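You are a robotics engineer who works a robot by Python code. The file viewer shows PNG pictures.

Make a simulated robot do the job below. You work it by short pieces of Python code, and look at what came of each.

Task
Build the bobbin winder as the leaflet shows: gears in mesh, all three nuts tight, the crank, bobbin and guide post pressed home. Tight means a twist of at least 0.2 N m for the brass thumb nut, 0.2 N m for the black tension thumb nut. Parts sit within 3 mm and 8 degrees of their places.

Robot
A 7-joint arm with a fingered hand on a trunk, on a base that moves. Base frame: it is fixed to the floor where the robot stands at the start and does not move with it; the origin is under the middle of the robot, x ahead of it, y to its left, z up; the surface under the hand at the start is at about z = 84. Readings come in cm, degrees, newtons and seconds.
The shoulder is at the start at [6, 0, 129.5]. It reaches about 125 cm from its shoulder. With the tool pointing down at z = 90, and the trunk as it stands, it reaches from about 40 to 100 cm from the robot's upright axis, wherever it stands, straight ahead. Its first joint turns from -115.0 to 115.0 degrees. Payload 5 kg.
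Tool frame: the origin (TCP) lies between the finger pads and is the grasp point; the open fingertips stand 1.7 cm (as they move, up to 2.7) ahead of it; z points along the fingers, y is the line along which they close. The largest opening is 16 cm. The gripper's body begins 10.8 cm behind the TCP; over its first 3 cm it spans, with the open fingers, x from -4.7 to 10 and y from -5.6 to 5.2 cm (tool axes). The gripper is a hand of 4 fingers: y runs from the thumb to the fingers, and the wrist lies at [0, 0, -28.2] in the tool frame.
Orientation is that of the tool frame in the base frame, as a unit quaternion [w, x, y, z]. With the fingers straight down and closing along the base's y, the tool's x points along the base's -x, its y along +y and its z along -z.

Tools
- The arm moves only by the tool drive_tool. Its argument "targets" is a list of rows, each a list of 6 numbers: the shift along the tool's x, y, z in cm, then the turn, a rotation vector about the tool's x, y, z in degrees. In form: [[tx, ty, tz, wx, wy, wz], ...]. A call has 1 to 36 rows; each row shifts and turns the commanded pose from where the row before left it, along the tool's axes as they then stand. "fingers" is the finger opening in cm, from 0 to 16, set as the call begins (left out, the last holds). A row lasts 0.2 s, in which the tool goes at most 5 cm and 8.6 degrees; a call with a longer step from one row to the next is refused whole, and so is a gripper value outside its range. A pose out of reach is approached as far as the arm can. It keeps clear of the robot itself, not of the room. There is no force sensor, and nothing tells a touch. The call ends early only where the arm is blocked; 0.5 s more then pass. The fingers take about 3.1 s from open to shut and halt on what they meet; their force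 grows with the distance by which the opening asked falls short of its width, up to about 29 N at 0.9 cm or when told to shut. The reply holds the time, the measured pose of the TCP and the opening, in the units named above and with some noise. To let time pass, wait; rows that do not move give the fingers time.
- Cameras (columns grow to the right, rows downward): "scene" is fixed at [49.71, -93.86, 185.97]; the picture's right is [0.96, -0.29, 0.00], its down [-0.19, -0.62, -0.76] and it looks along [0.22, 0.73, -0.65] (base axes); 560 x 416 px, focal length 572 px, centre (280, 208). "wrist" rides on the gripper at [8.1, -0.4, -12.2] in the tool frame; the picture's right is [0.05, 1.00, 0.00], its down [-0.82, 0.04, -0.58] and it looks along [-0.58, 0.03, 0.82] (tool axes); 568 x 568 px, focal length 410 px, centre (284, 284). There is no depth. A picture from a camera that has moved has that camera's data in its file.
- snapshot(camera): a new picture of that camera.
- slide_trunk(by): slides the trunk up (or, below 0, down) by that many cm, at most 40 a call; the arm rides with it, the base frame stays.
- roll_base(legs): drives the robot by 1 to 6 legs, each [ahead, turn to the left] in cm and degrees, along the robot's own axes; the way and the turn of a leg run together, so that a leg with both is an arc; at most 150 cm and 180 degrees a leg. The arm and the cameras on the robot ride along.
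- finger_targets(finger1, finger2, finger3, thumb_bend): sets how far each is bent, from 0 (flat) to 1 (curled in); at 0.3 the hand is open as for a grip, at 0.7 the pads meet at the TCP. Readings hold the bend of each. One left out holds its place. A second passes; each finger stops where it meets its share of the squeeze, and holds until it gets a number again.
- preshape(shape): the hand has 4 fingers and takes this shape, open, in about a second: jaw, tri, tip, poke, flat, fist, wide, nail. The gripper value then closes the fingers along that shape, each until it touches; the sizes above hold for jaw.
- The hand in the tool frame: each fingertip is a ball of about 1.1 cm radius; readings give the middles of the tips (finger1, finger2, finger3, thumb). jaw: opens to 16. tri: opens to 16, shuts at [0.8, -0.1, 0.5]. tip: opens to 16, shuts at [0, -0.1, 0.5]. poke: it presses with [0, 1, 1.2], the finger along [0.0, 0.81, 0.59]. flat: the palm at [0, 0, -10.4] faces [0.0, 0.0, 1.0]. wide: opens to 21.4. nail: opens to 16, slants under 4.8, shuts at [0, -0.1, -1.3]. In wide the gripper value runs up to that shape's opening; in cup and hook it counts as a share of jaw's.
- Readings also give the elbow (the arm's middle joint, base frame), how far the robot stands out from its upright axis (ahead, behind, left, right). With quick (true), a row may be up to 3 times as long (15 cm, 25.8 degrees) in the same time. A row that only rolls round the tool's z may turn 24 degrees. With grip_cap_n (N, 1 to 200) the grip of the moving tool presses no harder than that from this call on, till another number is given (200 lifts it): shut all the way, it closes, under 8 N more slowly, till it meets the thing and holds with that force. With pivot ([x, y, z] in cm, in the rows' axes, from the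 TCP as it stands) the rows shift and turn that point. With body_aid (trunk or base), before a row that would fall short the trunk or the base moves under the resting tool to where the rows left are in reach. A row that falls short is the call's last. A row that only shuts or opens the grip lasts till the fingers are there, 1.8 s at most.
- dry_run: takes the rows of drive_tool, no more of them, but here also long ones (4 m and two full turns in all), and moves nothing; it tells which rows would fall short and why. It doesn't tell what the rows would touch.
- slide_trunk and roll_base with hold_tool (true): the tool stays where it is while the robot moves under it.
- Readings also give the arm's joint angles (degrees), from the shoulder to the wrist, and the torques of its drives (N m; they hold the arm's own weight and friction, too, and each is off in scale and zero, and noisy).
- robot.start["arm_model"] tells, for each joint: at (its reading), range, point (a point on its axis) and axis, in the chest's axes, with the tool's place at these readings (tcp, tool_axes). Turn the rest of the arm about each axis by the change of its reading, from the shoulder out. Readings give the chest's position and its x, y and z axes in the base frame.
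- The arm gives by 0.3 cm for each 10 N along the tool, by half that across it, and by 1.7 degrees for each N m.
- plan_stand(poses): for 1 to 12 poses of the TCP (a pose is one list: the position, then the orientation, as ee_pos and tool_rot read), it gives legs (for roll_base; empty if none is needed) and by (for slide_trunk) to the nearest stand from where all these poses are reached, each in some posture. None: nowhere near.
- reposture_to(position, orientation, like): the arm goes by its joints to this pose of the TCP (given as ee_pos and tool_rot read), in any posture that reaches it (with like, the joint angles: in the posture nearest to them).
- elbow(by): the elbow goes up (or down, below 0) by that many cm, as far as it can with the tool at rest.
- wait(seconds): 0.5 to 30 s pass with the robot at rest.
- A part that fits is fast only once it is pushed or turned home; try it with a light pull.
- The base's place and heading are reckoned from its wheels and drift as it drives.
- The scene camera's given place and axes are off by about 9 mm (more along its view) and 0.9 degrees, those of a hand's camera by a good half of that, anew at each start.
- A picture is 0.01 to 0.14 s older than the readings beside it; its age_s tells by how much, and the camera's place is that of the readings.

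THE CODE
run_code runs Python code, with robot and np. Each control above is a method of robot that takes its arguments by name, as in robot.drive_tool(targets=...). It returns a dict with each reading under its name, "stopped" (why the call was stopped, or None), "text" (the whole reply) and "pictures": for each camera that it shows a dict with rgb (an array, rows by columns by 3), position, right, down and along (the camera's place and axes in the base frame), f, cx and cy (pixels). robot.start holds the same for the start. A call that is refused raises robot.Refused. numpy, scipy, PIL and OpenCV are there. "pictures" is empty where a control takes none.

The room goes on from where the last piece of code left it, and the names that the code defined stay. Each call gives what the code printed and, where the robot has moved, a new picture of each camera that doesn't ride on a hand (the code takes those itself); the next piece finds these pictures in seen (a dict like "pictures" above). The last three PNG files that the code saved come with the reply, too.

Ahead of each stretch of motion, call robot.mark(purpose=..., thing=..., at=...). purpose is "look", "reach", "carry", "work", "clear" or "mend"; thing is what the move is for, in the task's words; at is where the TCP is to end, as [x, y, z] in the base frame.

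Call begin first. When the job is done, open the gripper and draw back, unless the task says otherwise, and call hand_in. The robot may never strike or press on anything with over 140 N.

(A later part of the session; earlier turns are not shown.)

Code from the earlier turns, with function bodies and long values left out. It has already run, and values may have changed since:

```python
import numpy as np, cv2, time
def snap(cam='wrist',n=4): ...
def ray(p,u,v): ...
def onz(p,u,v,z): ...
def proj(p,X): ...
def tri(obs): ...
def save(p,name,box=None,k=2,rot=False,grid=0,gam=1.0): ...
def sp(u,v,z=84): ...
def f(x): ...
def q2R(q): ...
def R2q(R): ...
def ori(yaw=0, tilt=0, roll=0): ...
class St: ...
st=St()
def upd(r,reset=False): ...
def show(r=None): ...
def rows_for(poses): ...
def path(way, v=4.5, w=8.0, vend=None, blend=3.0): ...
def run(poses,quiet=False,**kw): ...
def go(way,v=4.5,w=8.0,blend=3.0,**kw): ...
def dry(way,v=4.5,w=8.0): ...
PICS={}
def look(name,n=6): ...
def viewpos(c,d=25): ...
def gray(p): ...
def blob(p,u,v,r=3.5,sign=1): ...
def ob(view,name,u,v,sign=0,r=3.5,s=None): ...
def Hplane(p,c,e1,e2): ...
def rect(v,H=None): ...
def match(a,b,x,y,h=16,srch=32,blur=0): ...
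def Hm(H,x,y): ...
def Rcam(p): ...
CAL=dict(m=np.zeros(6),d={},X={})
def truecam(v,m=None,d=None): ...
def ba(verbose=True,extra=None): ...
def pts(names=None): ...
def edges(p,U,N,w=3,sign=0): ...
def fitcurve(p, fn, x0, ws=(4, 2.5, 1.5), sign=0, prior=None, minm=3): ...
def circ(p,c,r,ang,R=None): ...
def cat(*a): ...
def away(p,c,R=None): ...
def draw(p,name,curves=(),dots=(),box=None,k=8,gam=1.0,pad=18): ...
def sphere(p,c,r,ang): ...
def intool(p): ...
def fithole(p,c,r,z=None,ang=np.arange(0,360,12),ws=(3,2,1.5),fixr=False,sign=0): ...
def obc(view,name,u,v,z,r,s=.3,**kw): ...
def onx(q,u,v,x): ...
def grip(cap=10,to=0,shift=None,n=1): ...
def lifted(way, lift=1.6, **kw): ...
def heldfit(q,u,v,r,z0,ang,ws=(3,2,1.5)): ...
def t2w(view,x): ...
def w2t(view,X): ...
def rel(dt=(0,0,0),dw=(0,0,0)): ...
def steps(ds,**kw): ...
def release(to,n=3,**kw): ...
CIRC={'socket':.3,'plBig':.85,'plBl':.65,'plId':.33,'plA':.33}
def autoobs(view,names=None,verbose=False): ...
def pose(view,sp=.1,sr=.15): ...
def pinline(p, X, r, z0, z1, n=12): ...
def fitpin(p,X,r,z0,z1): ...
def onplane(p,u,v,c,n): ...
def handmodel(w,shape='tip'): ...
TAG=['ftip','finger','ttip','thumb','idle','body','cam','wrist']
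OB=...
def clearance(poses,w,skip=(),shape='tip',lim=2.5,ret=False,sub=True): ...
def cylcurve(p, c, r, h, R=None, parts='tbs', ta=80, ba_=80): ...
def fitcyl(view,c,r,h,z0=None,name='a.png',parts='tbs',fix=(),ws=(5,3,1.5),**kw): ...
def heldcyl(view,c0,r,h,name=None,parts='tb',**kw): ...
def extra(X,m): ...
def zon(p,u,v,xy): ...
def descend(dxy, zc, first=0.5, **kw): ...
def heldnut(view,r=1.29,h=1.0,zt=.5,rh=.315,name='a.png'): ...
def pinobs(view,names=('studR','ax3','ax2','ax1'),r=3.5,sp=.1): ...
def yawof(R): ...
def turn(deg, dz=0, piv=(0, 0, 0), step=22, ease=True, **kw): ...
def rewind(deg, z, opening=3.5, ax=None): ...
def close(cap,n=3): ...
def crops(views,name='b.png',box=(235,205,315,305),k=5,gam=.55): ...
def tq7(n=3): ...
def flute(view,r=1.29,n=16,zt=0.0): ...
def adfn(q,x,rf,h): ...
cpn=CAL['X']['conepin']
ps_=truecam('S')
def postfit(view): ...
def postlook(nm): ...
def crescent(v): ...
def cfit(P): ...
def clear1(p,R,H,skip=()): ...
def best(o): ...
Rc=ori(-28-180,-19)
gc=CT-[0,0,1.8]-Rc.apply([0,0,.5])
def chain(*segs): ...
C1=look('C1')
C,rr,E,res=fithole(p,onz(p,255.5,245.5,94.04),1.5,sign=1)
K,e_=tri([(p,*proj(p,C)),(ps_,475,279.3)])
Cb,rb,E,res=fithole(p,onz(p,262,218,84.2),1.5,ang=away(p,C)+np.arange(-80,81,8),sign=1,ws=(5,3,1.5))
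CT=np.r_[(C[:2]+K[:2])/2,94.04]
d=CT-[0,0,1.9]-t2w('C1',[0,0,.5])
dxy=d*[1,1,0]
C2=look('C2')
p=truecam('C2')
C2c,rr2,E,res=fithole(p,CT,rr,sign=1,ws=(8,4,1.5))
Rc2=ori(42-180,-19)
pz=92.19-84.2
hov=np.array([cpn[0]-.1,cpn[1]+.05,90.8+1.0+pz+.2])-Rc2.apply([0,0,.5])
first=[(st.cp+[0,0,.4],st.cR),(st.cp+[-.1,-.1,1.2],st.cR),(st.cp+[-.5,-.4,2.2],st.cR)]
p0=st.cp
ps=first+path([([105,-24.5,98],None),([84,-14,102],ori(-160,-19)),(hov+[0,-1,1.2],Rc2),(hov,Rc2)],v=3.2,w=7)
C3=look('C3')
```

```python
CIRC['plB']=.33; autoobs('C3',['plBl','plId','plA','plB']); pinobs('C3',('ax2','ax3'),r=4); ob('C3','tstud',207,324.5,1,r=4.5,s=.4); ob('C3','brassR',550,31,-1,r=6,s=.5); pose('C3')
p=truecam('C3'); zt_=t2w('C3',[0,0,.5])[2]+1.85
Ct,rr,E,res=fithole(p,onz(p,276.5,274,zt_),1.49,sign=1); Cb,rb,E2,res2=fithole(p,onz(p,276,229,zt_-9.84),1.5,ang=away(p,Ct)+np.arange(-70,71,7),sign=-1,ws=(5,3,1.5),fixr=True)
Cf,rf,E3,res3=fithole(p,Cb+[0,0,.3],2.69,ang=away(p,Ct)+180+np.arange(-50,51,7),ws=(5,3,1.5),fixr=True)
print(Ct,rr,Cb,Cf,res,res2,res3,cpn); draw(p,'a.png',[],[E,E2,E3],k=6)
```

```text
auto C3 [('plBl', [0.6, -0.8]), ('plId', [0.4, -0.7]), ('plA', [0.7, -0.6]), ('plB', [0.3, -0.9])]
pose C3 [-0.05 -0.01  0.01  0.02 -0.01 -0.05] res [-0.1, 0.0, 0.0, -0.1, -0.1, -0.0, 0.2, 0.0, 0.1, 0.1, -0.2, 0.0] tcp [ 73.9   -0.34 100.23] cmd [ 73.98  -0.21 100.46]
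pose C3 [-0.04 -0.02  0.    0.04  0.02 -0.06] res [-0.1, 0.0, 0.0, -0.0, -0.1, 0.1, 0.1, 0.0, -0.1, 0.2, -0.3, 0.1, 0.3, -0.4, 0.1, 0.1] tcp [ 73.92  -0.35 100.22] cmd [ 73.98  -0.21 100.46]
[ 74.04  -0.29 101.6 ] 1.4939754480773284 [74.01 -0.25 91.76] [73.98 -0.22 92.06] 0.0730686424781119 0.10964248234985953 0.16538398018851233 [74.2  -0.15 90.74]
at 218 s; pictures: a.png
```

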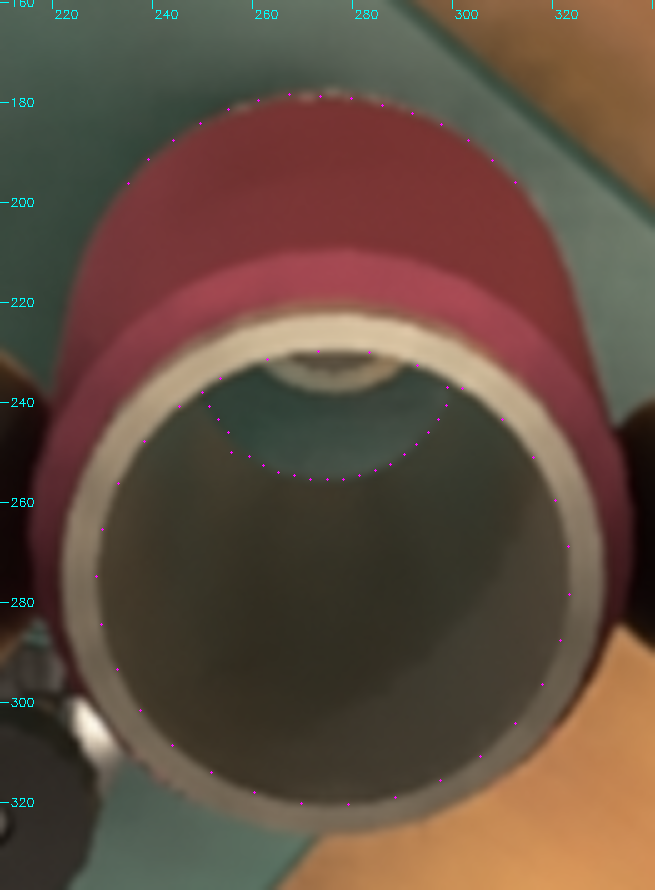

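```python
z0=st.cp[2]
steps([[.14,.08,-.4],[0,0,-.8],[0,0,-.8],[0,0,-.7],[0,0,-.5],[0,0,-.45],[0,0,-.4],[0,0,-.35]])
C4=look('C4',3)
if st.cp[2]-st.p[2]>.05:
    steps([[0,0,-.4],[0,0,-.5],[0,0,-.45],[0,0,-.25],[0,0,-.12]])
C5=look('C5',3); crops(['C4','C5'],'a.png',box=(200,160,350,340),k=4,gam=.7)
```

```text
t 219.8 p [74.17, -0.28, 95.76] cmd-p [-0.05  0.15  0.3 ] dR [0.15 0.15 0.35] grip 3.6 stopped None
  j [13.7, 25.0, 8.5, 120.9, 26.6, 23.6, 18.3] tq [-3.23, -33.49, 2.44, -11.7, 0.28, -0.48, -0.66]
t 220.9 p [74.27, -0.27, 94.4] cmd-p [-0.15  0.14 -0.06] dR [0.15 0.15 0.35] grip 3.61 stopped None
  j [14.4, 26.4, 9.2, 121.2, 27.3, 22.0, 17.2] tq [-3.01, -29.1, 1.7, -8.48, -0.04, -0.68, -0.59]
at 221 s; pictures: scene, a.png
```

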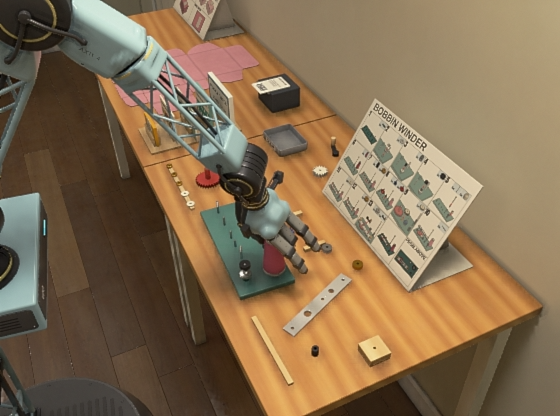

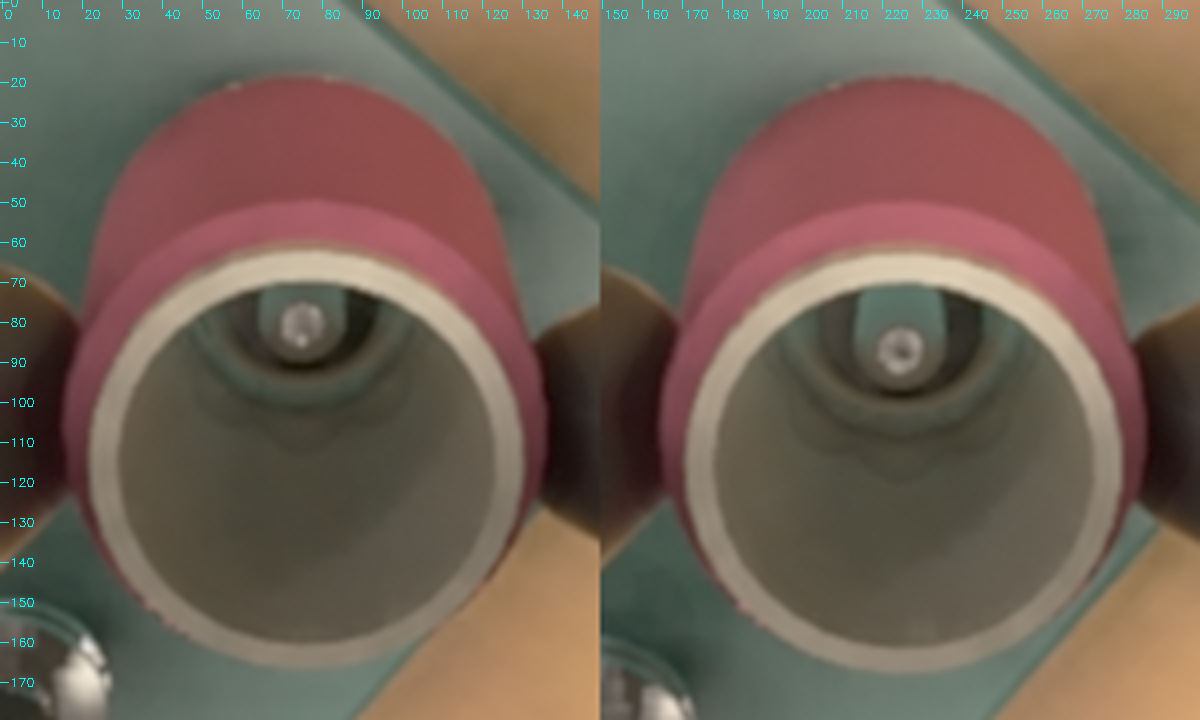

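```python
robot.mark(purpose='clear',thing='thread cone',at=[74.1,-.2,99])
run([(st.cp+[0,0,.15],st.cR)]*3,fingers=5.6,grip_cap_n=200)
TZ=84.08
for i,(r_,z_) in enumerate(((2.7,88),(2.5,91),(2.3,94.9),(1.8,95.75))): OB[f'cone{i}']=(cpn[0],cpn[1],r_,z_)
for n in ('conepin','adapter','tspring'): OB.pop(n,None)
_hm=handmodel
def handmodel(w,shape='tip'):
    H=_hm(w,shape); ex=[(-4.8,1.8,-14.5,1.3,5)]
    if shape=='tip':
        for x in (-3,3):
            for t in np.linspace(0,1,9): ex.append((x,9.4-.9*t,.45-5*t,1.1+.3*t,4))
    return np.vstack([H,ex])
def search(xy,zp,w,tilts=(0,12),skip=(),yaws=range(-180,180,15),roll=0):
    H=handmodel(w)
    for t in tilts:
        out=[]
        for y in yaws:
            R=ori(y,t,roll); g=np.r_[xy[:2],zp]-R.apply([0,0,.5]); o=clear1(g,R,H,skip=list(skip)+['plate','table']); b=best(o)
            out.append(f'{y}:{b[0]}'+('' if b[0]>1.5 else f'({b[1][:5]})'))
        print(' tilt',t,' '.join(out))
X=CAL['X']
for n,zp,w in (('studR',87.1,2.6),('ax3',87.0,2.8),('ax2',87.0,2.8)):
    print(n); search(X[n],zp,w,skip=[n])
```

```text
t 222.0 p [74.16, -0.3, 94.19] cmd-p [-0.04  0.17  0.3 ] dR [0.15 0.15 0.35] grip 5.04 stopped None
  j [14.3, 26.5, 9.2, 121.2, 27.3, 21.9, 17.2] tq [-3.79, -33.48, 2.41, -11.65, 0.24, -0.48, -0.66]
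studR
 tilt 0 -180:-0.7(tnut) -165:-2.1(post) -150:-3.4(cone2) -135:-1.5(cone1) -120:-2.2(cone2) -105:-2.8(cone2) -90:-1.0(cone2) -75:-0.1(post) -60:-0.2(post) -45:-1.3(post) -30:-0.2(knob) -15:-0.6(tnut) 0:-0.7(tnut) 15:-0.2(ax3) 30:-0.2(cone2) 45:-1.0(cone2) 60:-0.8(cone2) 75:-0.2(knob) 90:0.4(knob) 105:-0.5(post) 120:0.1(post) 135:-0.0(knob) 150:-0.2(tnut) 165:-0.5(tnut)
 tilt 12 -180:-1.8(knob) -165:-2.7(cone2) -150:-2.8(cone1) -135:-2.3(post) -120:-3.3(cone2) -105:-2.0(cone1) -90:-0.2(post) -75:0.1(post) -60:-1.4(post) -45:0.5(post) -30:0.9(ax3) -15:-0.1(ax1) 0:-0.8(tnut) 15:-0.6(tnut) 30:0.3(tnut) 45:-0.6(cone2) 60:-1.2(cone2) 75:-0.7(cone2) 90:0.3(cone2) 105:0.1(post) 120:-0.6(post) 135:-0.1(knob) 150:-1.0(knob) 165:-2.1(post)
ax3
 tilt 0 -180:-1.3(ax2) -165:-2.4(cone1) -150:-1.6(cone1) -135:-2.8(cone1) -120:-1.3(cone1) -105:0.3(post) -90:-1.1(post) -75:-0.3(post) -60:0.4(knob) -45:0.7(knob) -30:0.5(ax2) -15:-0.6(ax1) 0:-1.2(ax2) 15:-0.9(studR) 30:-0.1(ax1) 45:0.5(knob) 60:0.4(post) 75:-0.0(post) 90:0.8(knob) 105:0.3(knob) 120:0.4(knob) 135:0.9(knob) 150:-1.0(post) 165:-2.1(tnut)
 tilt 12 -180:-1.5(studR) -165:-2.9(cone1) -150:-1.3(post) -135:-3.1(cone2) -120:-1.0(cone1) -105:-0.6(post) -90:-0.6(post) -75:0.8(socke) -60:1.8 -45:1.1(ax2) -30:0.4(ax2) -15:-0.6(ax1) 0:-1.3(ax2) 15:-1.3(studR) 30:-0.5(studR) 45:0.6(studR) 60:1.2(post) 75:0.0(post) 90:0.0(post) 105:0.1(knob) 120:-1.2(knob) 135:-1.8(knob) 150:-1.1(knob) 165:-2.0(tnut)
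ax2
 tilt 0 -180:-1.1(ax3) -165:-1.0(cone1) -150:-1.4(socke) -135:-0.9(cone1) -120:-0.5(socke) -105:-1.5(socke) -90:0.8(socke) -75:1.6 -60:1.8 -45:1.1(ax3) -30:0.4(ax3) -15:-0.8(studL) 0:-1.2(ax3) 15:-1.1(ax3) 30:-0.3(ax3) 45:0.5(ax3) 60:1.2(ax3) 75:1.9 90:2.1 105:2.2 120:1.0(post) 135:-1.2(post) 150:-0.7(post) 165:-0.3(tnut)
 tilt 12 -180:-1.2(ax3) -165:-1.0(cone1) -150:-1.8(sleev) -135:-0.8(socke) -120:-0.8(post) -105:-1.0(sleev) -90:0.9(socke) -75:2.1 -60:1.8 -45:1.1(ax3) -30:0.4(ax3) -15:-1.2(studL) 0:-1.0(ax3) 15:-1.2(ax3) 30:-0.5(ax3) 45:0.3(ax3) 60:1.1(ax3) 75:1.8 90:1.2(knob) 105:0.0(knob) 120:-0.2(knob) 135:-0.9(post) 150:-0.6(post) 165:-0.5(discs)
at 222 s; pictures: scene
```

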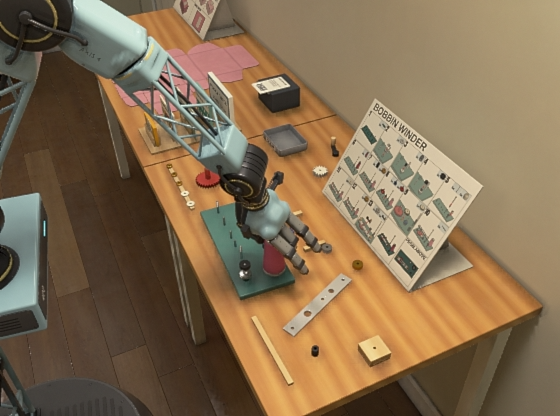

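```python
import inspect
S2=snap('scene',6); save(S2,'a.png',k=2)
save(PICS['L1'],'b.png',k=2); save(PICS['L2'],'c.png',k=2)
print(TAG)
print(st.r['text'])
```

```text
['ftip', 'finger', 'ttip', 'thumb', 'idle', 'body', 'cam', 'wrist']
clock: 222.0
ee_pos: [74.16, -0.3, 94.19]
tool_rot: [-0.057, 0.922, 0.351, 0.155]
grip_width: 5.04
shape: tip
bend: [0.19, 0.57, 0.21, 0.58]
fingertips: [[2.92, 10.4, 0.13], [0.01, 3.65, 0.54], [-2.96, 10.2, 0.03], [-0.01, -3.8, 0.4]]
joint angles: [14.3, 26.5, 9.2, 121.2, 27.3, 21.9, 17.2]
joint torques: [-3.79, -33.48, 2.41, -11.65, 0.24, -0.48, -0.66]
elbow: [38.76, -5.67, 157.49]
joints allow a turn about the tool's z of: [190.0, -270.0]
trunk travel left (down, up): [-50.0, 49.0]
robot x, y, heading: [7.24, -0.21, -0.1]
stands out: [77.8, 31.0, 35.0, 35.0]
chest position: [7.27, -0.0, 114.42]
chest axes: [[1.0, -0.0011, -0.0001], [0.0011, 1.0, 0.0], [0.0001, 0.0, 1.0]]
at 222 s; pictures: a.png, b.png, c.png
```

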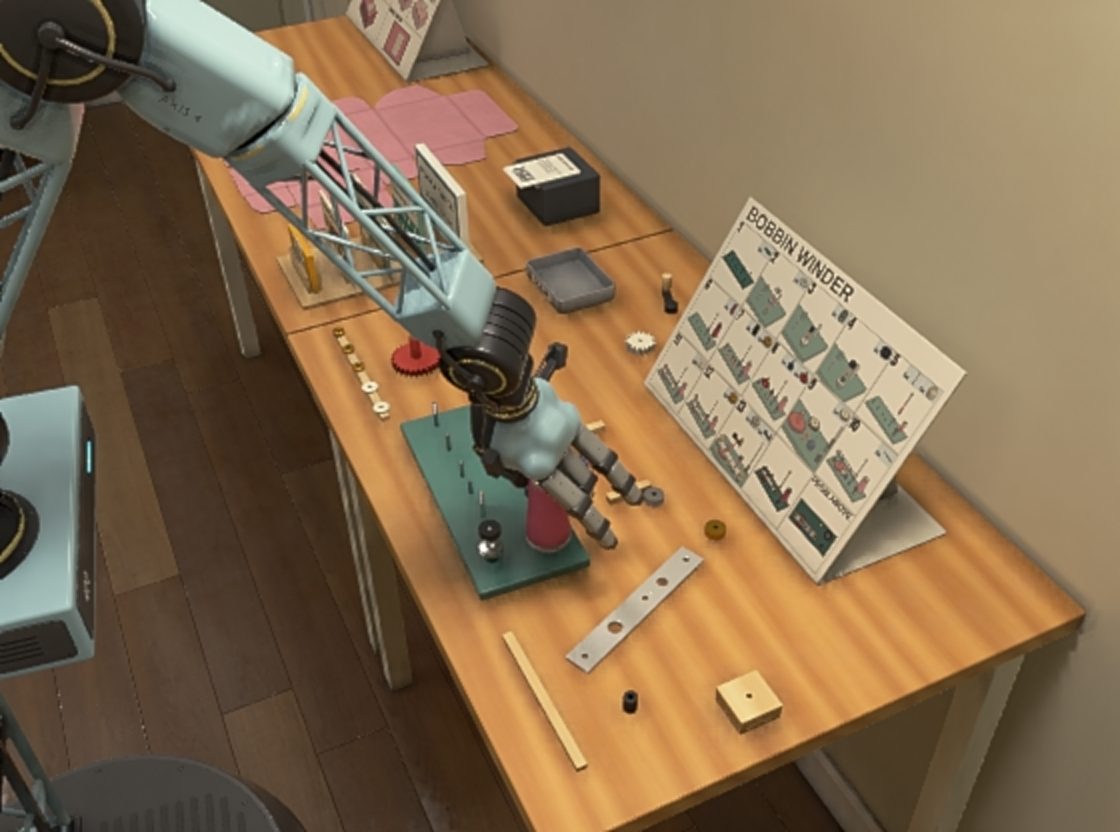

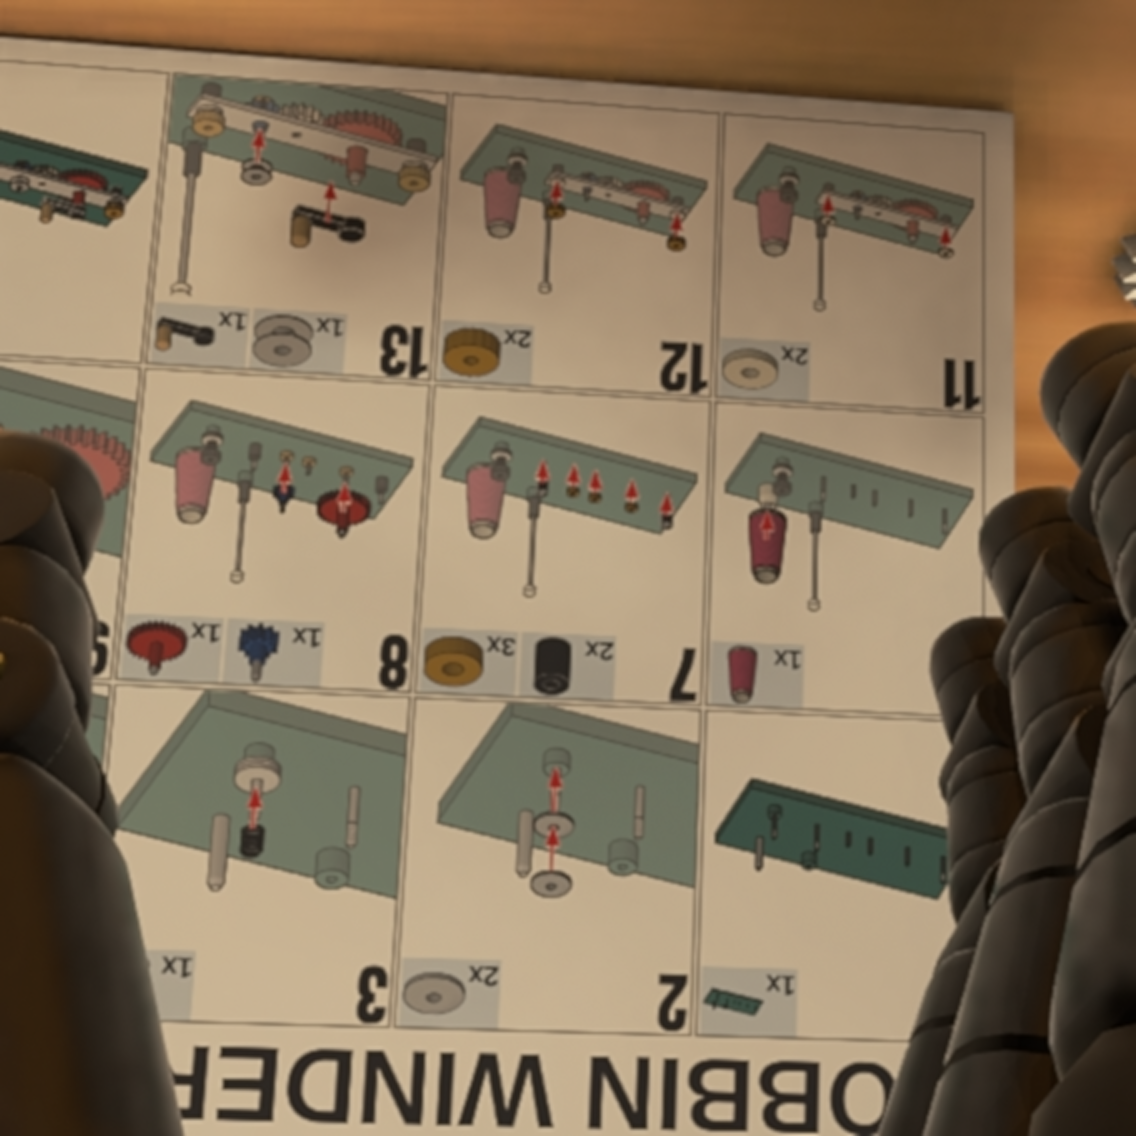

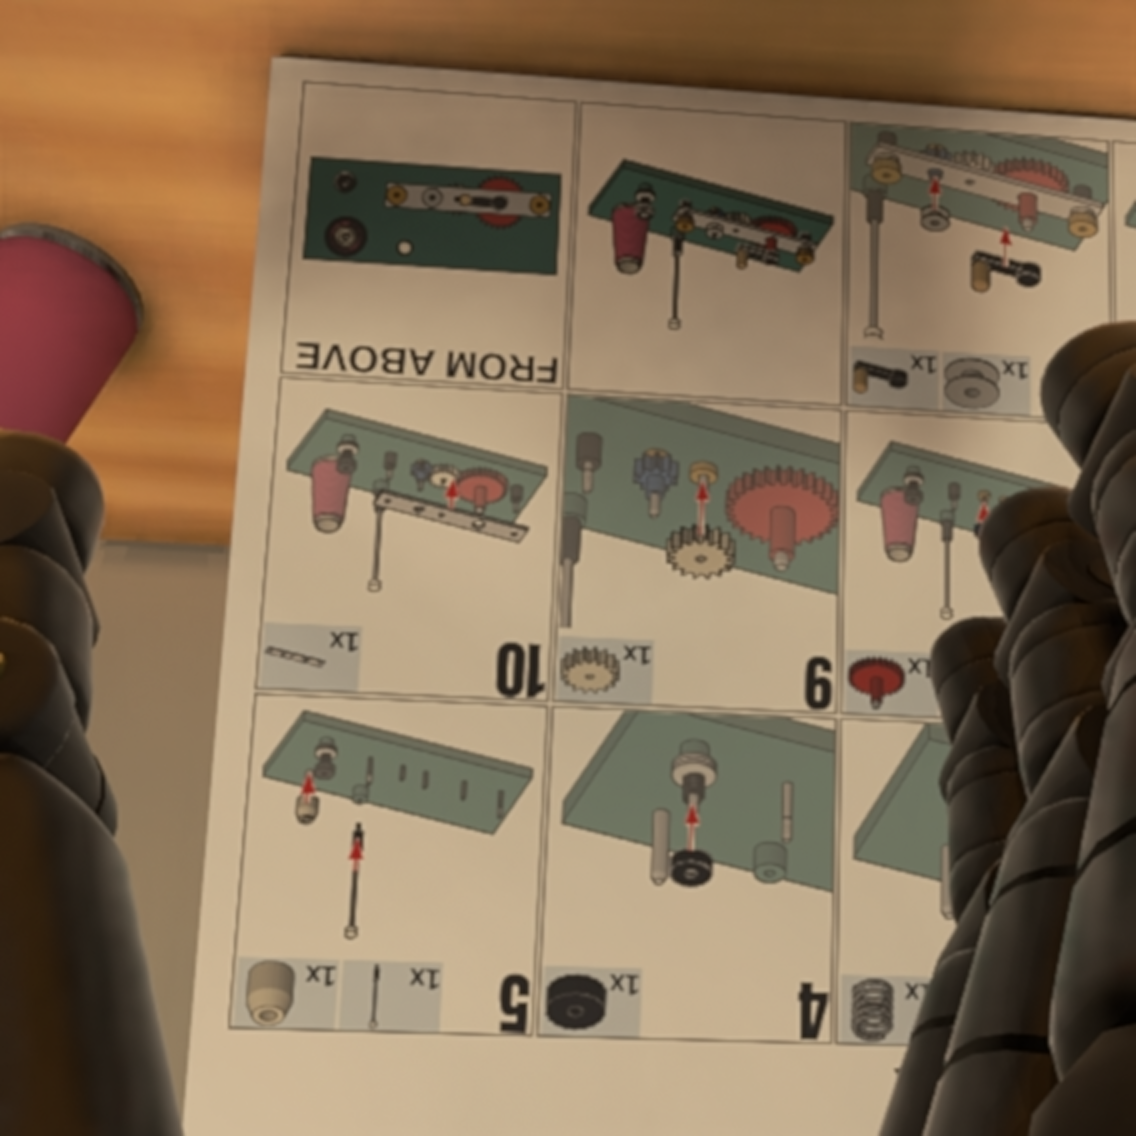

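```python
X=CAL['X']
for w in (1.3,2.4):
    print('w',w)
    search(X['studR'],87.2,w,tilts=(0,8,15,22),skip=['studR'],yaws=list(range(-70,-10,5))+list(range(60,105,5)))
print('pick'); search(X['spacerR'],85.5,3.0,tilts=(0,15),skip=['spacerR'],yaws=list(range(-90,120,15)))
print(yawof(st.cR))
```

```text
w 1.3
 tilt 0 -70:0.2(post) -65:0.4(post) -60:-0.2(post) -55:-0.8(post) -50:-1.4(post) -45:-1.3(post) -40:-0.7(post) -35:-0.2(knob) -30:-0.2(knob) -25:-0.2(knob) -20:-0.0(knob) -15:-0.2(tnut) 60:-0.5(cone2) 65:-0.2(cone2) 70:-0.2(knob) 75:-0.2(knob) 80:-0.0(knob) 85:0.1(knob) 90:0.4(knob) 95:0.3(post) 100:0.0(post)
 tilt 8 -70:-0.0(post) -65:-0.6(post) -60:-1.3(post) -55:-1.3(post) -50:-0.7(post) -45:-0.1(post) -40:0.5(post) -35:1.0(post) -30:1.1(ax3) -25:0.7(tnut) -20:0.4(tnut) -15:0.0(ax1) 60:-0.7(cone2) 65:-0.6(cone2) 70:-0.4(cone2) 75:-0.2(cone2) 80:0.2(cone2) 85:0.6(cone2) 90:0.8(knob) 95:0.7(knob) 100:0.5(post)
 tilt 15 -70:-1.0(post) -65:-1.5(post) -60:-1.0(post) -55:-0.3(post) -50:0.3(post) -45:0.7(socke) -40:1.1(socke) -35:1.2(ax3) -30:0.9(ax3) -25:0.6(ax3) -20:0.3(ax2) -15:-0.1(ax1) 60:-0.8(cone2) 65:-0.9(cone2) 70:-0.8(cone2) 75:-0.6(cone2) 80:-0.4(cone2) 85:-0.2(cone2) 90:0.1(cone2) 95:0.3(cone2) 100:0.7(cone2)
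 tilt 22 -70:-1.3(post) -65:-0.7(post) -60:-0.1(post) -55:0.2(sleev) -50:0.5(sleev) -45:0.9(socke) -40:1.2(ax3) -35:0.9(ax3) -30:0.6(ax3) -25:0.4(ax3) -20:0.2(ax3) -15:-0.3(ax1) 60:-0.8(cone2) 65:-1.0(cone2) 70:-1.1(cone2) 75:-1.0(cone2) 80:-0.9(cone2) 85:-0.8(cone2) 90:-0.8(cone2) 95:-0.6(cone2) 100:-0.4(cone2)
w 2.4
 tilt 0 -70:-0.1(post) -65:0.1(post) -60:-0.2(post) -55:-0.8(post) -50:-1.4(post) -45:-1.3(post) -40:-0.7(post) -35:-0.2(knob) -30:-0.2(knob) -25:-0.2(knob) -20:-0.2(tnut) -15:-0.5(tnut) 60:-0.8(cone2) 65:-0.5(cone2) 70:-0.2(knob) 75:-0.2(knob) 80:-0.0(knob) 85:0.1(knob) 90:0.4(knob) 95:0.1(post) 100:-0.3(post)
 tilt 8 -70:-0.0(post) -65:-0.6(post) -60:-1.3(post) -55:-1.3(post) -50:-0.7(post) -45:-0.1(post) -40:0.5(post) -35:1.0(post) -30:0.9(tnut) -25:0.5(tnut) -20:0.2(tnut) -15:-0.2(tnut) 60:-1.1(cone2) 65:-0.9(cone2) 70:-0.7(cone2) 75:-0.4(cone2) 80:0.0(cone2) 85:0.5(cone2) 90:0.8(knob) 95:0.7(knob) 100:0.2(post)
 tilt 15 -70:-1.0(post) -65:-1.5(post) -60:-1.0(post) -55:-0.3(post) -50:0.3(post) -45:0.7(socke) -40:1.1(socke) -35:1.2(ax3) -30:0.9(ax3) -25:0.5(ax3) -20:0.2(ax3) -15:-0.1(ax1) 60:-1.2(cone2) 65:-1.2(cone2) 70:-1.1(cone2) 75:-0.9(cone2) 80:-0.6(cone2) 85:-0.3(cone2) 90:-0.0(cone2) 95:0.3(cone2) 100:0.6(cone2)
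 tilt 22 -70:-1.3(post) -65:-0.7(post) -60:-0.1(post) -55:0.2(sleev) -50:0.5(sleev) -45:0.9(socke) -40:1.3(socke) -35:1.0(ax3) -30:0.7(ax3) -25:0.4(ax3) -20:0.1(ax3) -15:-0.3(ax1) 60:-1.1(cone2) 65:-1.3(cone2) 70:-1.4(cone2) 75:-1.3(cone2) 80:-1.1(cone2) 85:-1.0(cone2) 90:-0.9(cone2) 95:-0.6(cone2) 100:-0.4(cone2)
pick
 tilt 0 -90:-1.4(postb) -75:0.0(postb) -60:2.5 -45:4.9 -30:7.2 -15:8.3 0:7.7 15:6.9 30:5.9 45:5.0 60:4.2 75:3.8 90:3.9 105:4.6
 tilt 15 -90:-1.0(postb) -75:0.2(postb) -60:2.7 -45:5.2 -30:7.5 -15:8.2 0:7.8 15:7.1 30:6.4 45:5.6 60:4.7 75:3.9 90:3.6 105:3.9
-138.0
at 222 s; pictures: none, as the robot has not moved
```

```python
def at(pinch,R,zt=.5): return np.array(pinch,float)-R.apply([0,0,zt])
Rs_=ori(-35,11)
sp=np.r_[X['spacerR'][:2],85.5]
p0=st.cp.copy()
way=[(p0+[0,-.3,4.2],None),(p0+[.3,-9,6.0],ori(-120,-14)),(at(sp+[0,0,9],Rs_),ori(-50,7)),(at(sp+[-.1,.1,3.2],Rs_),Rs_)]
ps=path(way,4.5,8,blend=2.5)
clearance(ps,5.6,lim=2.0); print(len(ps)); print(robot.dry_run(targets=rows_for(ps))['text'])
```

```text
clear 16 [('cone3', 0.9, 'ttip', 1), ('cone2', 0.91, 'ftip', 0)]
16
every row is in reach
fingertips at the last pose, as now bent (base frame): [[79.2, -14.9, 88.2], [77.9, -22.1, 88.3], [84.0, -18.4, 89.4], [73.6, -28.2, 88.5]]
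at 222 s; pictures: scene
```

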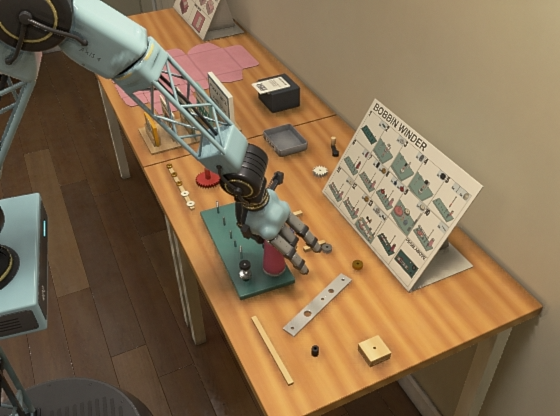

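```python
robot.mark(purpose='reach',thing='black spacer',at=at(sp,Rs_).tolist())
run(ps)
look('Q1'); autoobs('Q1',['plA','plBig','plId']); pose('Q1')
x=fitcyl('Q1',X['spacerR'],.8,2.05,name='b.png')
save(PICS['Q1'],'a.png',k=2,gam=.7)
```

```text
t 225.7 p [75.62, -25.23, 88.94] cmd-p [-0.04  0.26  0.25] dR [ 0.13  0.26 -0.28] grip 5.62 stopped None
  j [29.3, 36.1, 10.6, 110.6, -21.8, 24.3, -57.4] tq [-5.82, -39.81, 3.11, -11.46, -0.06, -0.6, -0.45]
auto Q1 [('plA', [-0.5, -2.7]), ('plBig', [-1.1, -2.9])]
pose Q1 [ 0.03 -0.03  0.12  0.05 -0.03 -0.01] res [-0.1, -0.1, 0.1, 0.1] tcp [ 75.5  -25.16  88.97] cmd [ 75.58 -24.97  89.19]
cyl Q1 [75.79, -25.195, 0.782, 1.963] res 0.06
at 226 s; pictures: scene, b.png, a.png
```

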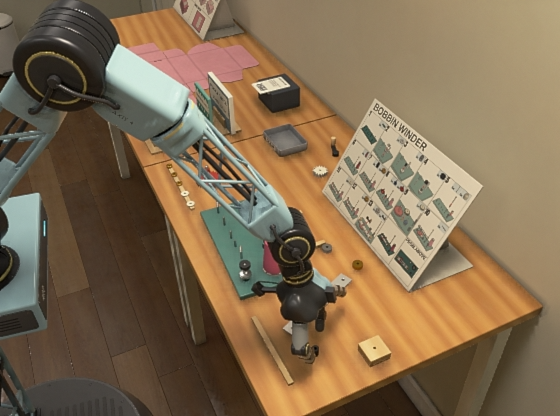

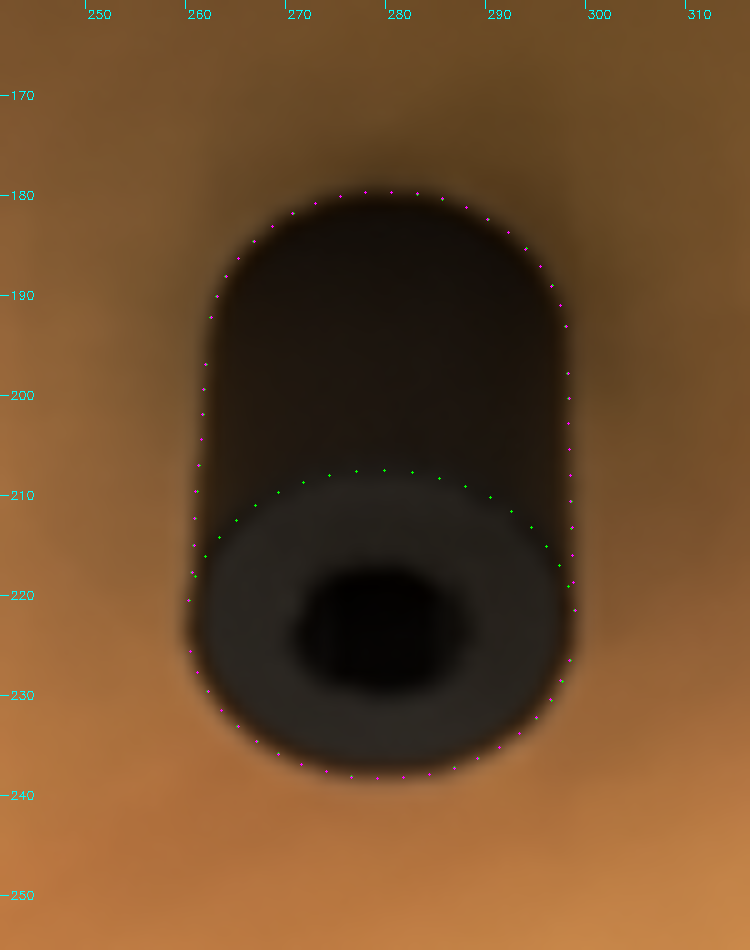

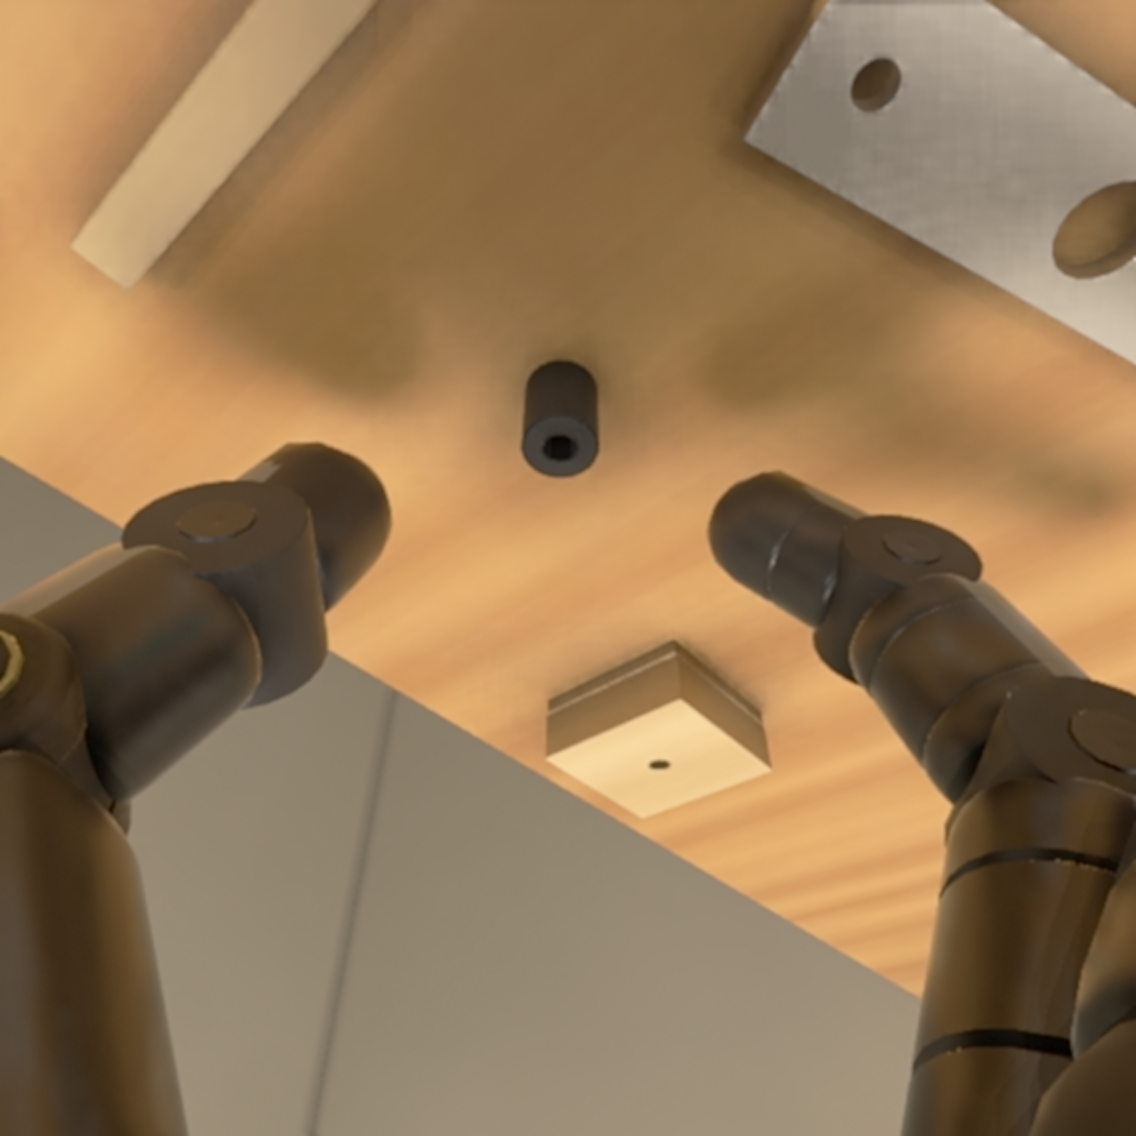

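```python
print(st.r['fingertips'],st.r['bend'])
print(st.p+st.R.apply(np.array(st.r['fingertips'])))
for v in PICS:
    if 'tips' in PICS[v]: print(v,np.round(PICS[v]['tips'],1).tolist())
```

```text
[[3.0, 12.15, -1.15], [-0.03, 3.84, 0.62], [-3.06, 12.39, -1.55], [0.06, -4.14, 0.36]] [0.03, 0.56, 0.02, 0.56]
[[ 79.94 -13.44  89.49]
 [ 77.93 -22.16  88.34]
 [ 84.89 -16.58  91.07]
 [ 73.27 -28.64  88.57]]
A0 [[3.0, 9.0, 0.7], [0.0, 9.0, 0.6], [-3.0, 9.0, 0.6], [0.0, -9.3, 0.4]]
L1 [[3.0, 9.0, 0.7], [0.0, 9.0, 0.6], [-3.0, 9.0, 0.6], [0.0, -9.3, 0.4]]
L2 [[3.0, 9.0, 0.7], [0.0, 9.0, 0.6], [-3.0, 9.0, 0.6], [0.0, -9.3, 0.4]]
F0 [[3.0, 9.0, 0.7], [0.0, 9.0, 0.6], [-3.0, 9.0, 0.6], [0.0, -9.3, 0.4]]
D1 [[3.1, 12.2, -1.2], [-0.0, 3.0, 0.6], [-3.1, 12.6, -1.6], [0.1, -3.4, 0.4]]
D2 [[3.1, 12.2, -1.2], [-0.0, 3.0, 0.6], [-3.1, 12.6, -1.6], [0.1, -3.4, 0.4]]
D3 [[2.9, 11.1, -0.5], [-0.1, 2.1, 0.6], [-3.0, 11.6, -0.9], [-0.0, -2.5, 0.4]]
D4 [[3.0, 9.4, 0.4], [-0.1, 2.1, 0.6], [-3.0, 9.5, 0.5], [-0.0, -2.5, 0.4]]
D5 [[3.1, 10.2, 0.1], [-0.1, 2.2, 0.6], [-3.0, 10.3, 0.2], [-0.0, -2.5, 0.4]]
D6 [[3.1, 10.2, 0.1], [-0.1, 2.2, 0.6], [-3.0, 10.3, 0.2], [-0.0, -2.5, 0.4]]
D7 [[3.0, 12.5, -1.5], [0.0, 3.0, 0.5], [-3.1, 12.4, -1.5], [0.1, -3.3, 0.4]]
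E1 [[3.1, 12.4, -1.5], [0.0, 3.0, 0.5], [-3.0, 12.5, -1.5], [0.1, -3.3, 0.4]]
E2 [[3.0, 11.0, -0.4], [0.0, 2.0, 0.6], [-3.1, 11.1, -0.3], [0.0, -2.6, 0.3]]
E3 [[3.1, 9.8, 0.4], [0.0, 2.0, 0.6], [-2.9, 9.4, 0.4], [0.0, -2.6, 0.3]]
E4 [[3.1, 9.8, 0.4], [0.0, 2.0, 0.6], [-2.9, 9.4, 0.4], [0.0, -2.6, 0.3]]
E5 [[3.1, 9.8, 0.4], [0.0, 2.0, 0.6], [-2.9, 9.4, 0.4], [0.0, -2.6, 0.3]]
E6 [[3.0, 11.5, -0.6], [0.0, 2.9, 0.6], [-3.0, 12.3, -1.4], [0.0, -3.2, 0.4]]
G1 [[3.0, 12.5, -1.5], [0.0, 2.9, 0.6], [-3.0, 12.5, -1.6], [0.0, -3.2, 0.4]]
G2 [[3.0, 12.4, -1.4], [-0.0, 2.3, 0.6], [-3.0, 12.4, -1.5], [-0.1, -2.6, 0.4]]
G3 [[3.0, 12.4, -1.4], [-0.0, 2.6, 0.5], [-3.0, 12.4, -1.5], [0.0, -2.8, 0.4]]
G4 [[3.0, 12.4, -1.4], [-0.0, 2.6, 0.5], [-3.0, 12.4, -1.5], [0.0, -2.8, 0.4]]
G5 [[3.0, 11.4, -0.8], [0.0, 1.1, 0.6], [-3.0, 11.5, -0.7], [0.1, -2.0, 0.4]]
G6 [[3.0, 10.7, -0.3], [0.0, 1.2, 0.6], [-3.0, 10.8, -0.2], [0.1, -2.0, 0.4]]
G7 [[3.1, 9.5, 0.4], [-0.1, 1.0, 0.6], [-3.1, 9.6, 0.5], [0.0, -1.8, 0.4]]
G8 [[3.0, 12.4, -1.4], [0.0, 0.8, 0.6], [-3.0, 12.3, -1.4], [0.0, -1.4, 0.5]]
H1 [[3.1, 12.4, -1.4], [0.0, 8.7, 0.9], [-3.0, 12.1, -1.1], [0.0, -8.5, 0.7]]
H2 [[3.0, 12.4, -1.5], [0.0, 2.4, -1.3], [-3.0, 12.4, -1.5], [0.0, -2.7, -1.4]]
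H3 [[3.0, 12.5, -1.5], [0.0, 2.4, -1.3], [-3.0, 12.4, -1.4], [-0.1, -2.6, -1.4]]
H4 [[3.0, 12.5, -1.5], [-0.0, 1.8, -1.2], [-3.0, 12.4, -1.4], [0.0, -2.0, -1.4]]
H5 [[3.0, 11.4, -0.7], [0.0, 1.2, -1.1], [-3.0, 11.4, -0.7], [-0.1, -1.8, -1.5]]
H6 [[3.0, 10.0, 0.2], [-0.0, 1.2, -1.2], [-3.0, 10.0, 0.2], [0.0, -1.6, -1.5]]
H7 [[3.0, 10.0, 0.2], [-0.0, 1.2, -1.2], [-3.0, 10.0, 0.2], [0.0, -1.6, -1.5]]
H8 [[3.0, 10.0, 0.2], [-0.0, 1.2, -1.2], [-3.0, 10.0, 0.2], [0.0, -1.6, -1.5]]
H9 [[3.0, 10.0, 0.2], [-0.0, 1.2, -1.2], [-3.0, 10.0, 0.2], [0.0, -1.6, -1.5]]
H10 [[3.0, 10.0, 0.2], [-0.0, 1.2, -1.2], [-3.0, 10.0, 0.2], [0.0, -1.6, -1.5]]
H11 [[2.9, 12.4, -1.4], [0.0, 8.3, 0.8], [-3.0, 12.4, -1.4], [-0.0, -8.6, 0.5]]
N1 [[3.0, 12.5, -1.5], [-0.0, 3.0, 0.5], [-3.0, 12.5, -1.5], [0.0, -3.2, 0.4]]
N2 [[3.0, 12.5, -1.5], [-0.0, 3.0, 0.5], [-3.0, 12.5, -1.5], [0.0, -3.2, 0.4]]
N3 [[3.0, 12.5, -1.5], [-0.0, 2.1, 0.6], [-3.0, 12.5, -1.5], [0.0, -2.4, 0.4]]
N4 [[3.0, 9.5, 0.3], [0.0, 1.9, 0.6], [-3.1, 9.4, 0.4], [-0.0, -2.3, 0.3]]
N5 [[3.0, 9.5, 0.3], [0.0, 1.9, 0.6], [-3.1, 9.4, 0.4], [-0.0, -2.3, 0.3]]
N6 [[3.0, 9.5, 0.3], [0.0, 1.9, 0.5], [-3.1, 9.4, 0.4], [-0.0, -2.3, 0.3]]
N7 [[3.0, 9.5, 0.3], [0.0, 1.9, 0.5], [-3.1, 9.4, 0.4], [-0.0, -2.3, 0.3]]
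N8 [[3.0, 9.5, 0.3], [0.0, 1.9, 0.5], [-3.1, 9.4, 0.4], [-0.0, -2.3, 0.3]]
N9 [[3.0, 12.3, -1.3], [-0.0, 2.8, 0.6], [-3.0, 12.5, -1.5], [-0.1, -3.0, 0.5]]
N10 [[3.0, 9.8, 0.4], [-0.0, 2.0, 0.5], [-3.0, 9.4, 0.4], [-0.0, -2.3, 0.3]]
N11 [[3.0, 9.6, 0.4], [0.0, 2.0, 0.4], [-3.0, 9.4, 0.4], [-0.1, -2.1, 0.4]]
N12 [[3.1, 9.5, 0.6], [0.0, 1.9, 0.7], [-3.0, 9.5, 0.5], [0.0, -2.2, 0.4]]
N13 [[3.0, 9.4, 0.4], [0.0, 2.0, 0.6], [-3.0, 9.5, 0.3], [-0.1, -2.2, 0.3]]
N13b [[3.0, 9.4, 0.4], [0.0, 2.0, 0.6], [-3.0, 9.5, 0.3], [-0.1, -2.2, 0.3]]
N14 [[3.0, 12.5, -1.4], [-0.0, 2.8, 0.7], [-3.0, 12.3, -1.3], [0.0, -3.1, 0.4]]
N15 [[3.1, 10.0, 0.3], [0.0, 2.0, 0.6], [-3.0, 10.5, 0.1], [-0.0, -2.3, 0.4]]
N16_0 [[3.0, 9.4, 0.5], [0.0, 2.0, 0.6], [-3.0, 10.0, 0.3], [-0.0, -2.3, 0.4]]
N16_1 [[3.0, 9.4, 0.5], [0.0, 2.0, 0.6], [-3.0, 10.0, 0.3], [-0.0, -2.3, 0.4]]
N16_2 [[3.0, 9.4, 0.5], [0.0, 2.0, 0.6], [-3.0, 10.0, 0.3], [0.0, -2.2, 0.4]]
N17 [[3.0, 9.4, 0.4], [-0.0, 1.9, 0.6], [-3.0, 10.7, -0.1], [0.0, -2.1, 0.2]]
W1 [[3.0, 12.4, -1.5], [-0.0, 3.2, 0.6], [-3.0, 12.5, -1.5], [-0.0, -3.4, 0.3]]
W2 [[3.0, 12.4, -1.5], [-0.0, 3.2, 0.6], [-3.0, 12.5, -1.5], [-0.0, -3.4, 0.3]]
W3 [[3.0, 9.5, 0.4], [0.0, 2.1, 0.6], [-2.9, 9.8, 0.4], [-0.1, -2.5, 0.4]]
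W4 [[3.0, 9.5, 0.4], [0.0, 2.1, 0.6], [-2.9, 9.8, 0.4], [-0.1, -2.5, 0.4]]
W5 [[3.0, 9.5, 0.4], [0.0, 2.1, 0.6], [-2.9, 9.8, 0.4], [-0.1, -2.5, 0.4]]
W6 [[3.0, 9.5, 0.4], [-0.0, 2.2, 0.6], [-3.0, 9.8, 0.4], [0.1, -2.6, 0.3]]
P1 [[3.0, 12.3, -1.2], [-0.0, 3.1, 0.7], [-3.0, 12.4, -1.4], [-0.0, -3.3, 0.4]]
P2 [[3.0, 12.6, -1.4], [-0.1, 2.6, 0.6], [-3.0, 12.5, -1.5], [0.1, -2.8, 0.5]]
P3 [[3.0, 11.6, -0.7], [0.0, 1.6, 0.6], [-3.0, 11.6, -0.8], [0.0, -1.6, 0.4]]
P4 [[2.9, 9.4, 0.4], [0.0, 1.6, 0.6], [-3.0, 9.5, 0.5], [0.0, -1.6, 0.4]]
P5 [[2.9, 9.4, 0.4], [0.0, 1.6, 0.6], [-3.0, 9.5, 0.5], [0.0, -1.6, 0.4]]
P6 [[2.9, 9.4, 0.4], [0.0, 1.6, 0.6], [-3.0, 9.5, 0.5], [0.0, -1.6, 0.4]]
P7 [[2.9, 9.4, 0.4], [0.0, 1.6, 0.6], [-3.0, 9.5, 0.5], [0.0, -1.6, 0.4]]
P8 [[3.0, 9.5, 0.4], [0.0, 1.6, 0.6], [-3.0, 9.5, 0.5], [0.0, -1.7, 0.3]]
P9 [[3.0, 9.5, 0.4], [0.0, 1.6, 0.6], [-3.0, 9.5, 0.5], [-0.0, -1.5, 0.4]]
P10 [[3.0, 9.5, 0.4], [0.0, 1.6, 0.6], [-3.0, 9.5, 0.5], [-0.0, -1.7, 0.4]]
P11 [[3.0, 9.4, 0.5], [0.0, 1.4, 0.6], [-3.0, 9.5, 0.5], [-0.0, -1.4, 0.3]]
P12 [[3.0, 9.4, 0.5], [0.0, 1.4, 0.6], [-3.0, 9.5, 0.5], [-0.1, -1.6, 0.3]]
P13 [[3.0, 9.4, 0.5], [0.0, 1.4, 0.6], [-3.0, 9.5, 0.5], [-0.1, -1.6, 0.3]]
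P14 [[3.0, 10.2, 0.1], [-0.1, 2.2, 0.4], [-2.9, 10.2, 0.1], [0.0, -2.4, 0.3]]
C1 [[3.0, 12.2, -1.3], [0.0, 4.0, 0.6], [-3.0, 12.4, -1.4], [0.0, -4.2, 0.4]]
C2 [[3.0, 12.2, -1.3], [0.0, 4.0, 0.6], [-3.0, 12.4, -1.4], [0.0, -4.2, 0.4]]
C3 [[3.0, 9.6, 0.4], [0.1, 2.8, 0.6], [-3.0, 9.4, 0.6], [0.1, -3.0, 0.4]]
C4 [[3.0, 9.6, 0.4], [0.1, 2.8, 0.6], [-3.0, 9.4, 0.6], [0.1, -3.0, 0.4]]
C5 [[3.0, 9.6, 0.4], [0.1, 2.8, 0.6], [-3.0, 9.4, 0.6], [0.1, -3.0, 0.4]]
Q1 [[3.0, 12.2, -1.2], [-0.0, 3.8, 0.6], [-3.1, 12.4, -1.6], [0.1, -4.1, 0.4]]
at 226 s; pictures: none, as the robot has not moved
```

```python
search(X['studR'],87.3,2.4,tilts=(8,11,14),skip=['studR'],yaws=range(-45,-20,5),roll=3)
Rs_=ori(-35,11,3)
pc=t2w('Q1',[0,0,.5]); print(pc, st.cp+st.cR.apply([0,0,.5]))
off=st.cp+st.cR.apply([0,0,.5])-pc
tgt=at(np.r_[x[:2],85.6]+off,Rs_); print(tgt)
ps=path([(np.r_[tgt[:2],tgt[2]+2.0],Rs_),(tgt,Rs_)],.9,3,blend=.5); print(len(ps)); clearance(ps,3,skip=['spacerR'],lim=2)
```

```text
tilt 8 -45:-0.1(post) -40:0.5(post) -35:1.0(post) -30:0.8(tnut) -25:0.3(tnut)
 tilt 11 -45:0.3(post) -40:0.9(post) -35:1.3(ax3) -30:1.0(tnut) -25:0.5(tnut)
 tilt 14 -45:0.8(post) -40:1.3(socke) -35:1.2(ax3) -30:1.0(ax3) -25:0.7(ax3)
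[ 75.58 -25.21  88.48] [ 75.65 -25.02  88.7 ]
[ 75.77 -24.97  86.31]
5
clear 5 [('table', 0.43, 'ttip', 4)]
at 226 s; pictures: none, as the robot has not moved
```

```python
run(ps,fingers=2.6)
look('Q2'); autoobs('Q2',['plA','plBig']); pose('Q2')
x2=fitcyl('Q2',x,.785,2.0,name='b.png',fix='rh')
print('pinch',t2w('Q2',[0,0,.5]),'spacer axis in tool',w2t('Q2',np.r_[x2[:2],85.6]))
save(PICS['Q2'],'a.png',k=2,gam=.7)
```

```text
t 227.2 p [75.85, -25.14, 86.0] cmd-p [-0.08  0.17  0.31] dR [0.17 0.16 0.02] grip 2.41 stopped None
  j [32.0, 39.0, 12.5, 110.7, -20.8, 20.5, -59.5] tq [-3.48, -40.46, 3.87, -11.16, -0.03, -0.64, -0.63]
auto Q2 [('plA', [1.3, 0.8])]
pose Q2 [-0.03 -0.02 -0.02 -0.01 -0.    0.01] res [-0.0, -0.0] tcp [ 75.79 -25.16  86.04] cmd [ 75.77 -24.97  86.31]
cyl Q2 [75.715, -25.29, 0.77, 2.0] res 0.13
pinch [ 75.88 -25.19  85.55] spacer axis in tool [ 0.07 -0.18  0.43]
at 227 s; pictures: scene, b.png, a.png
```

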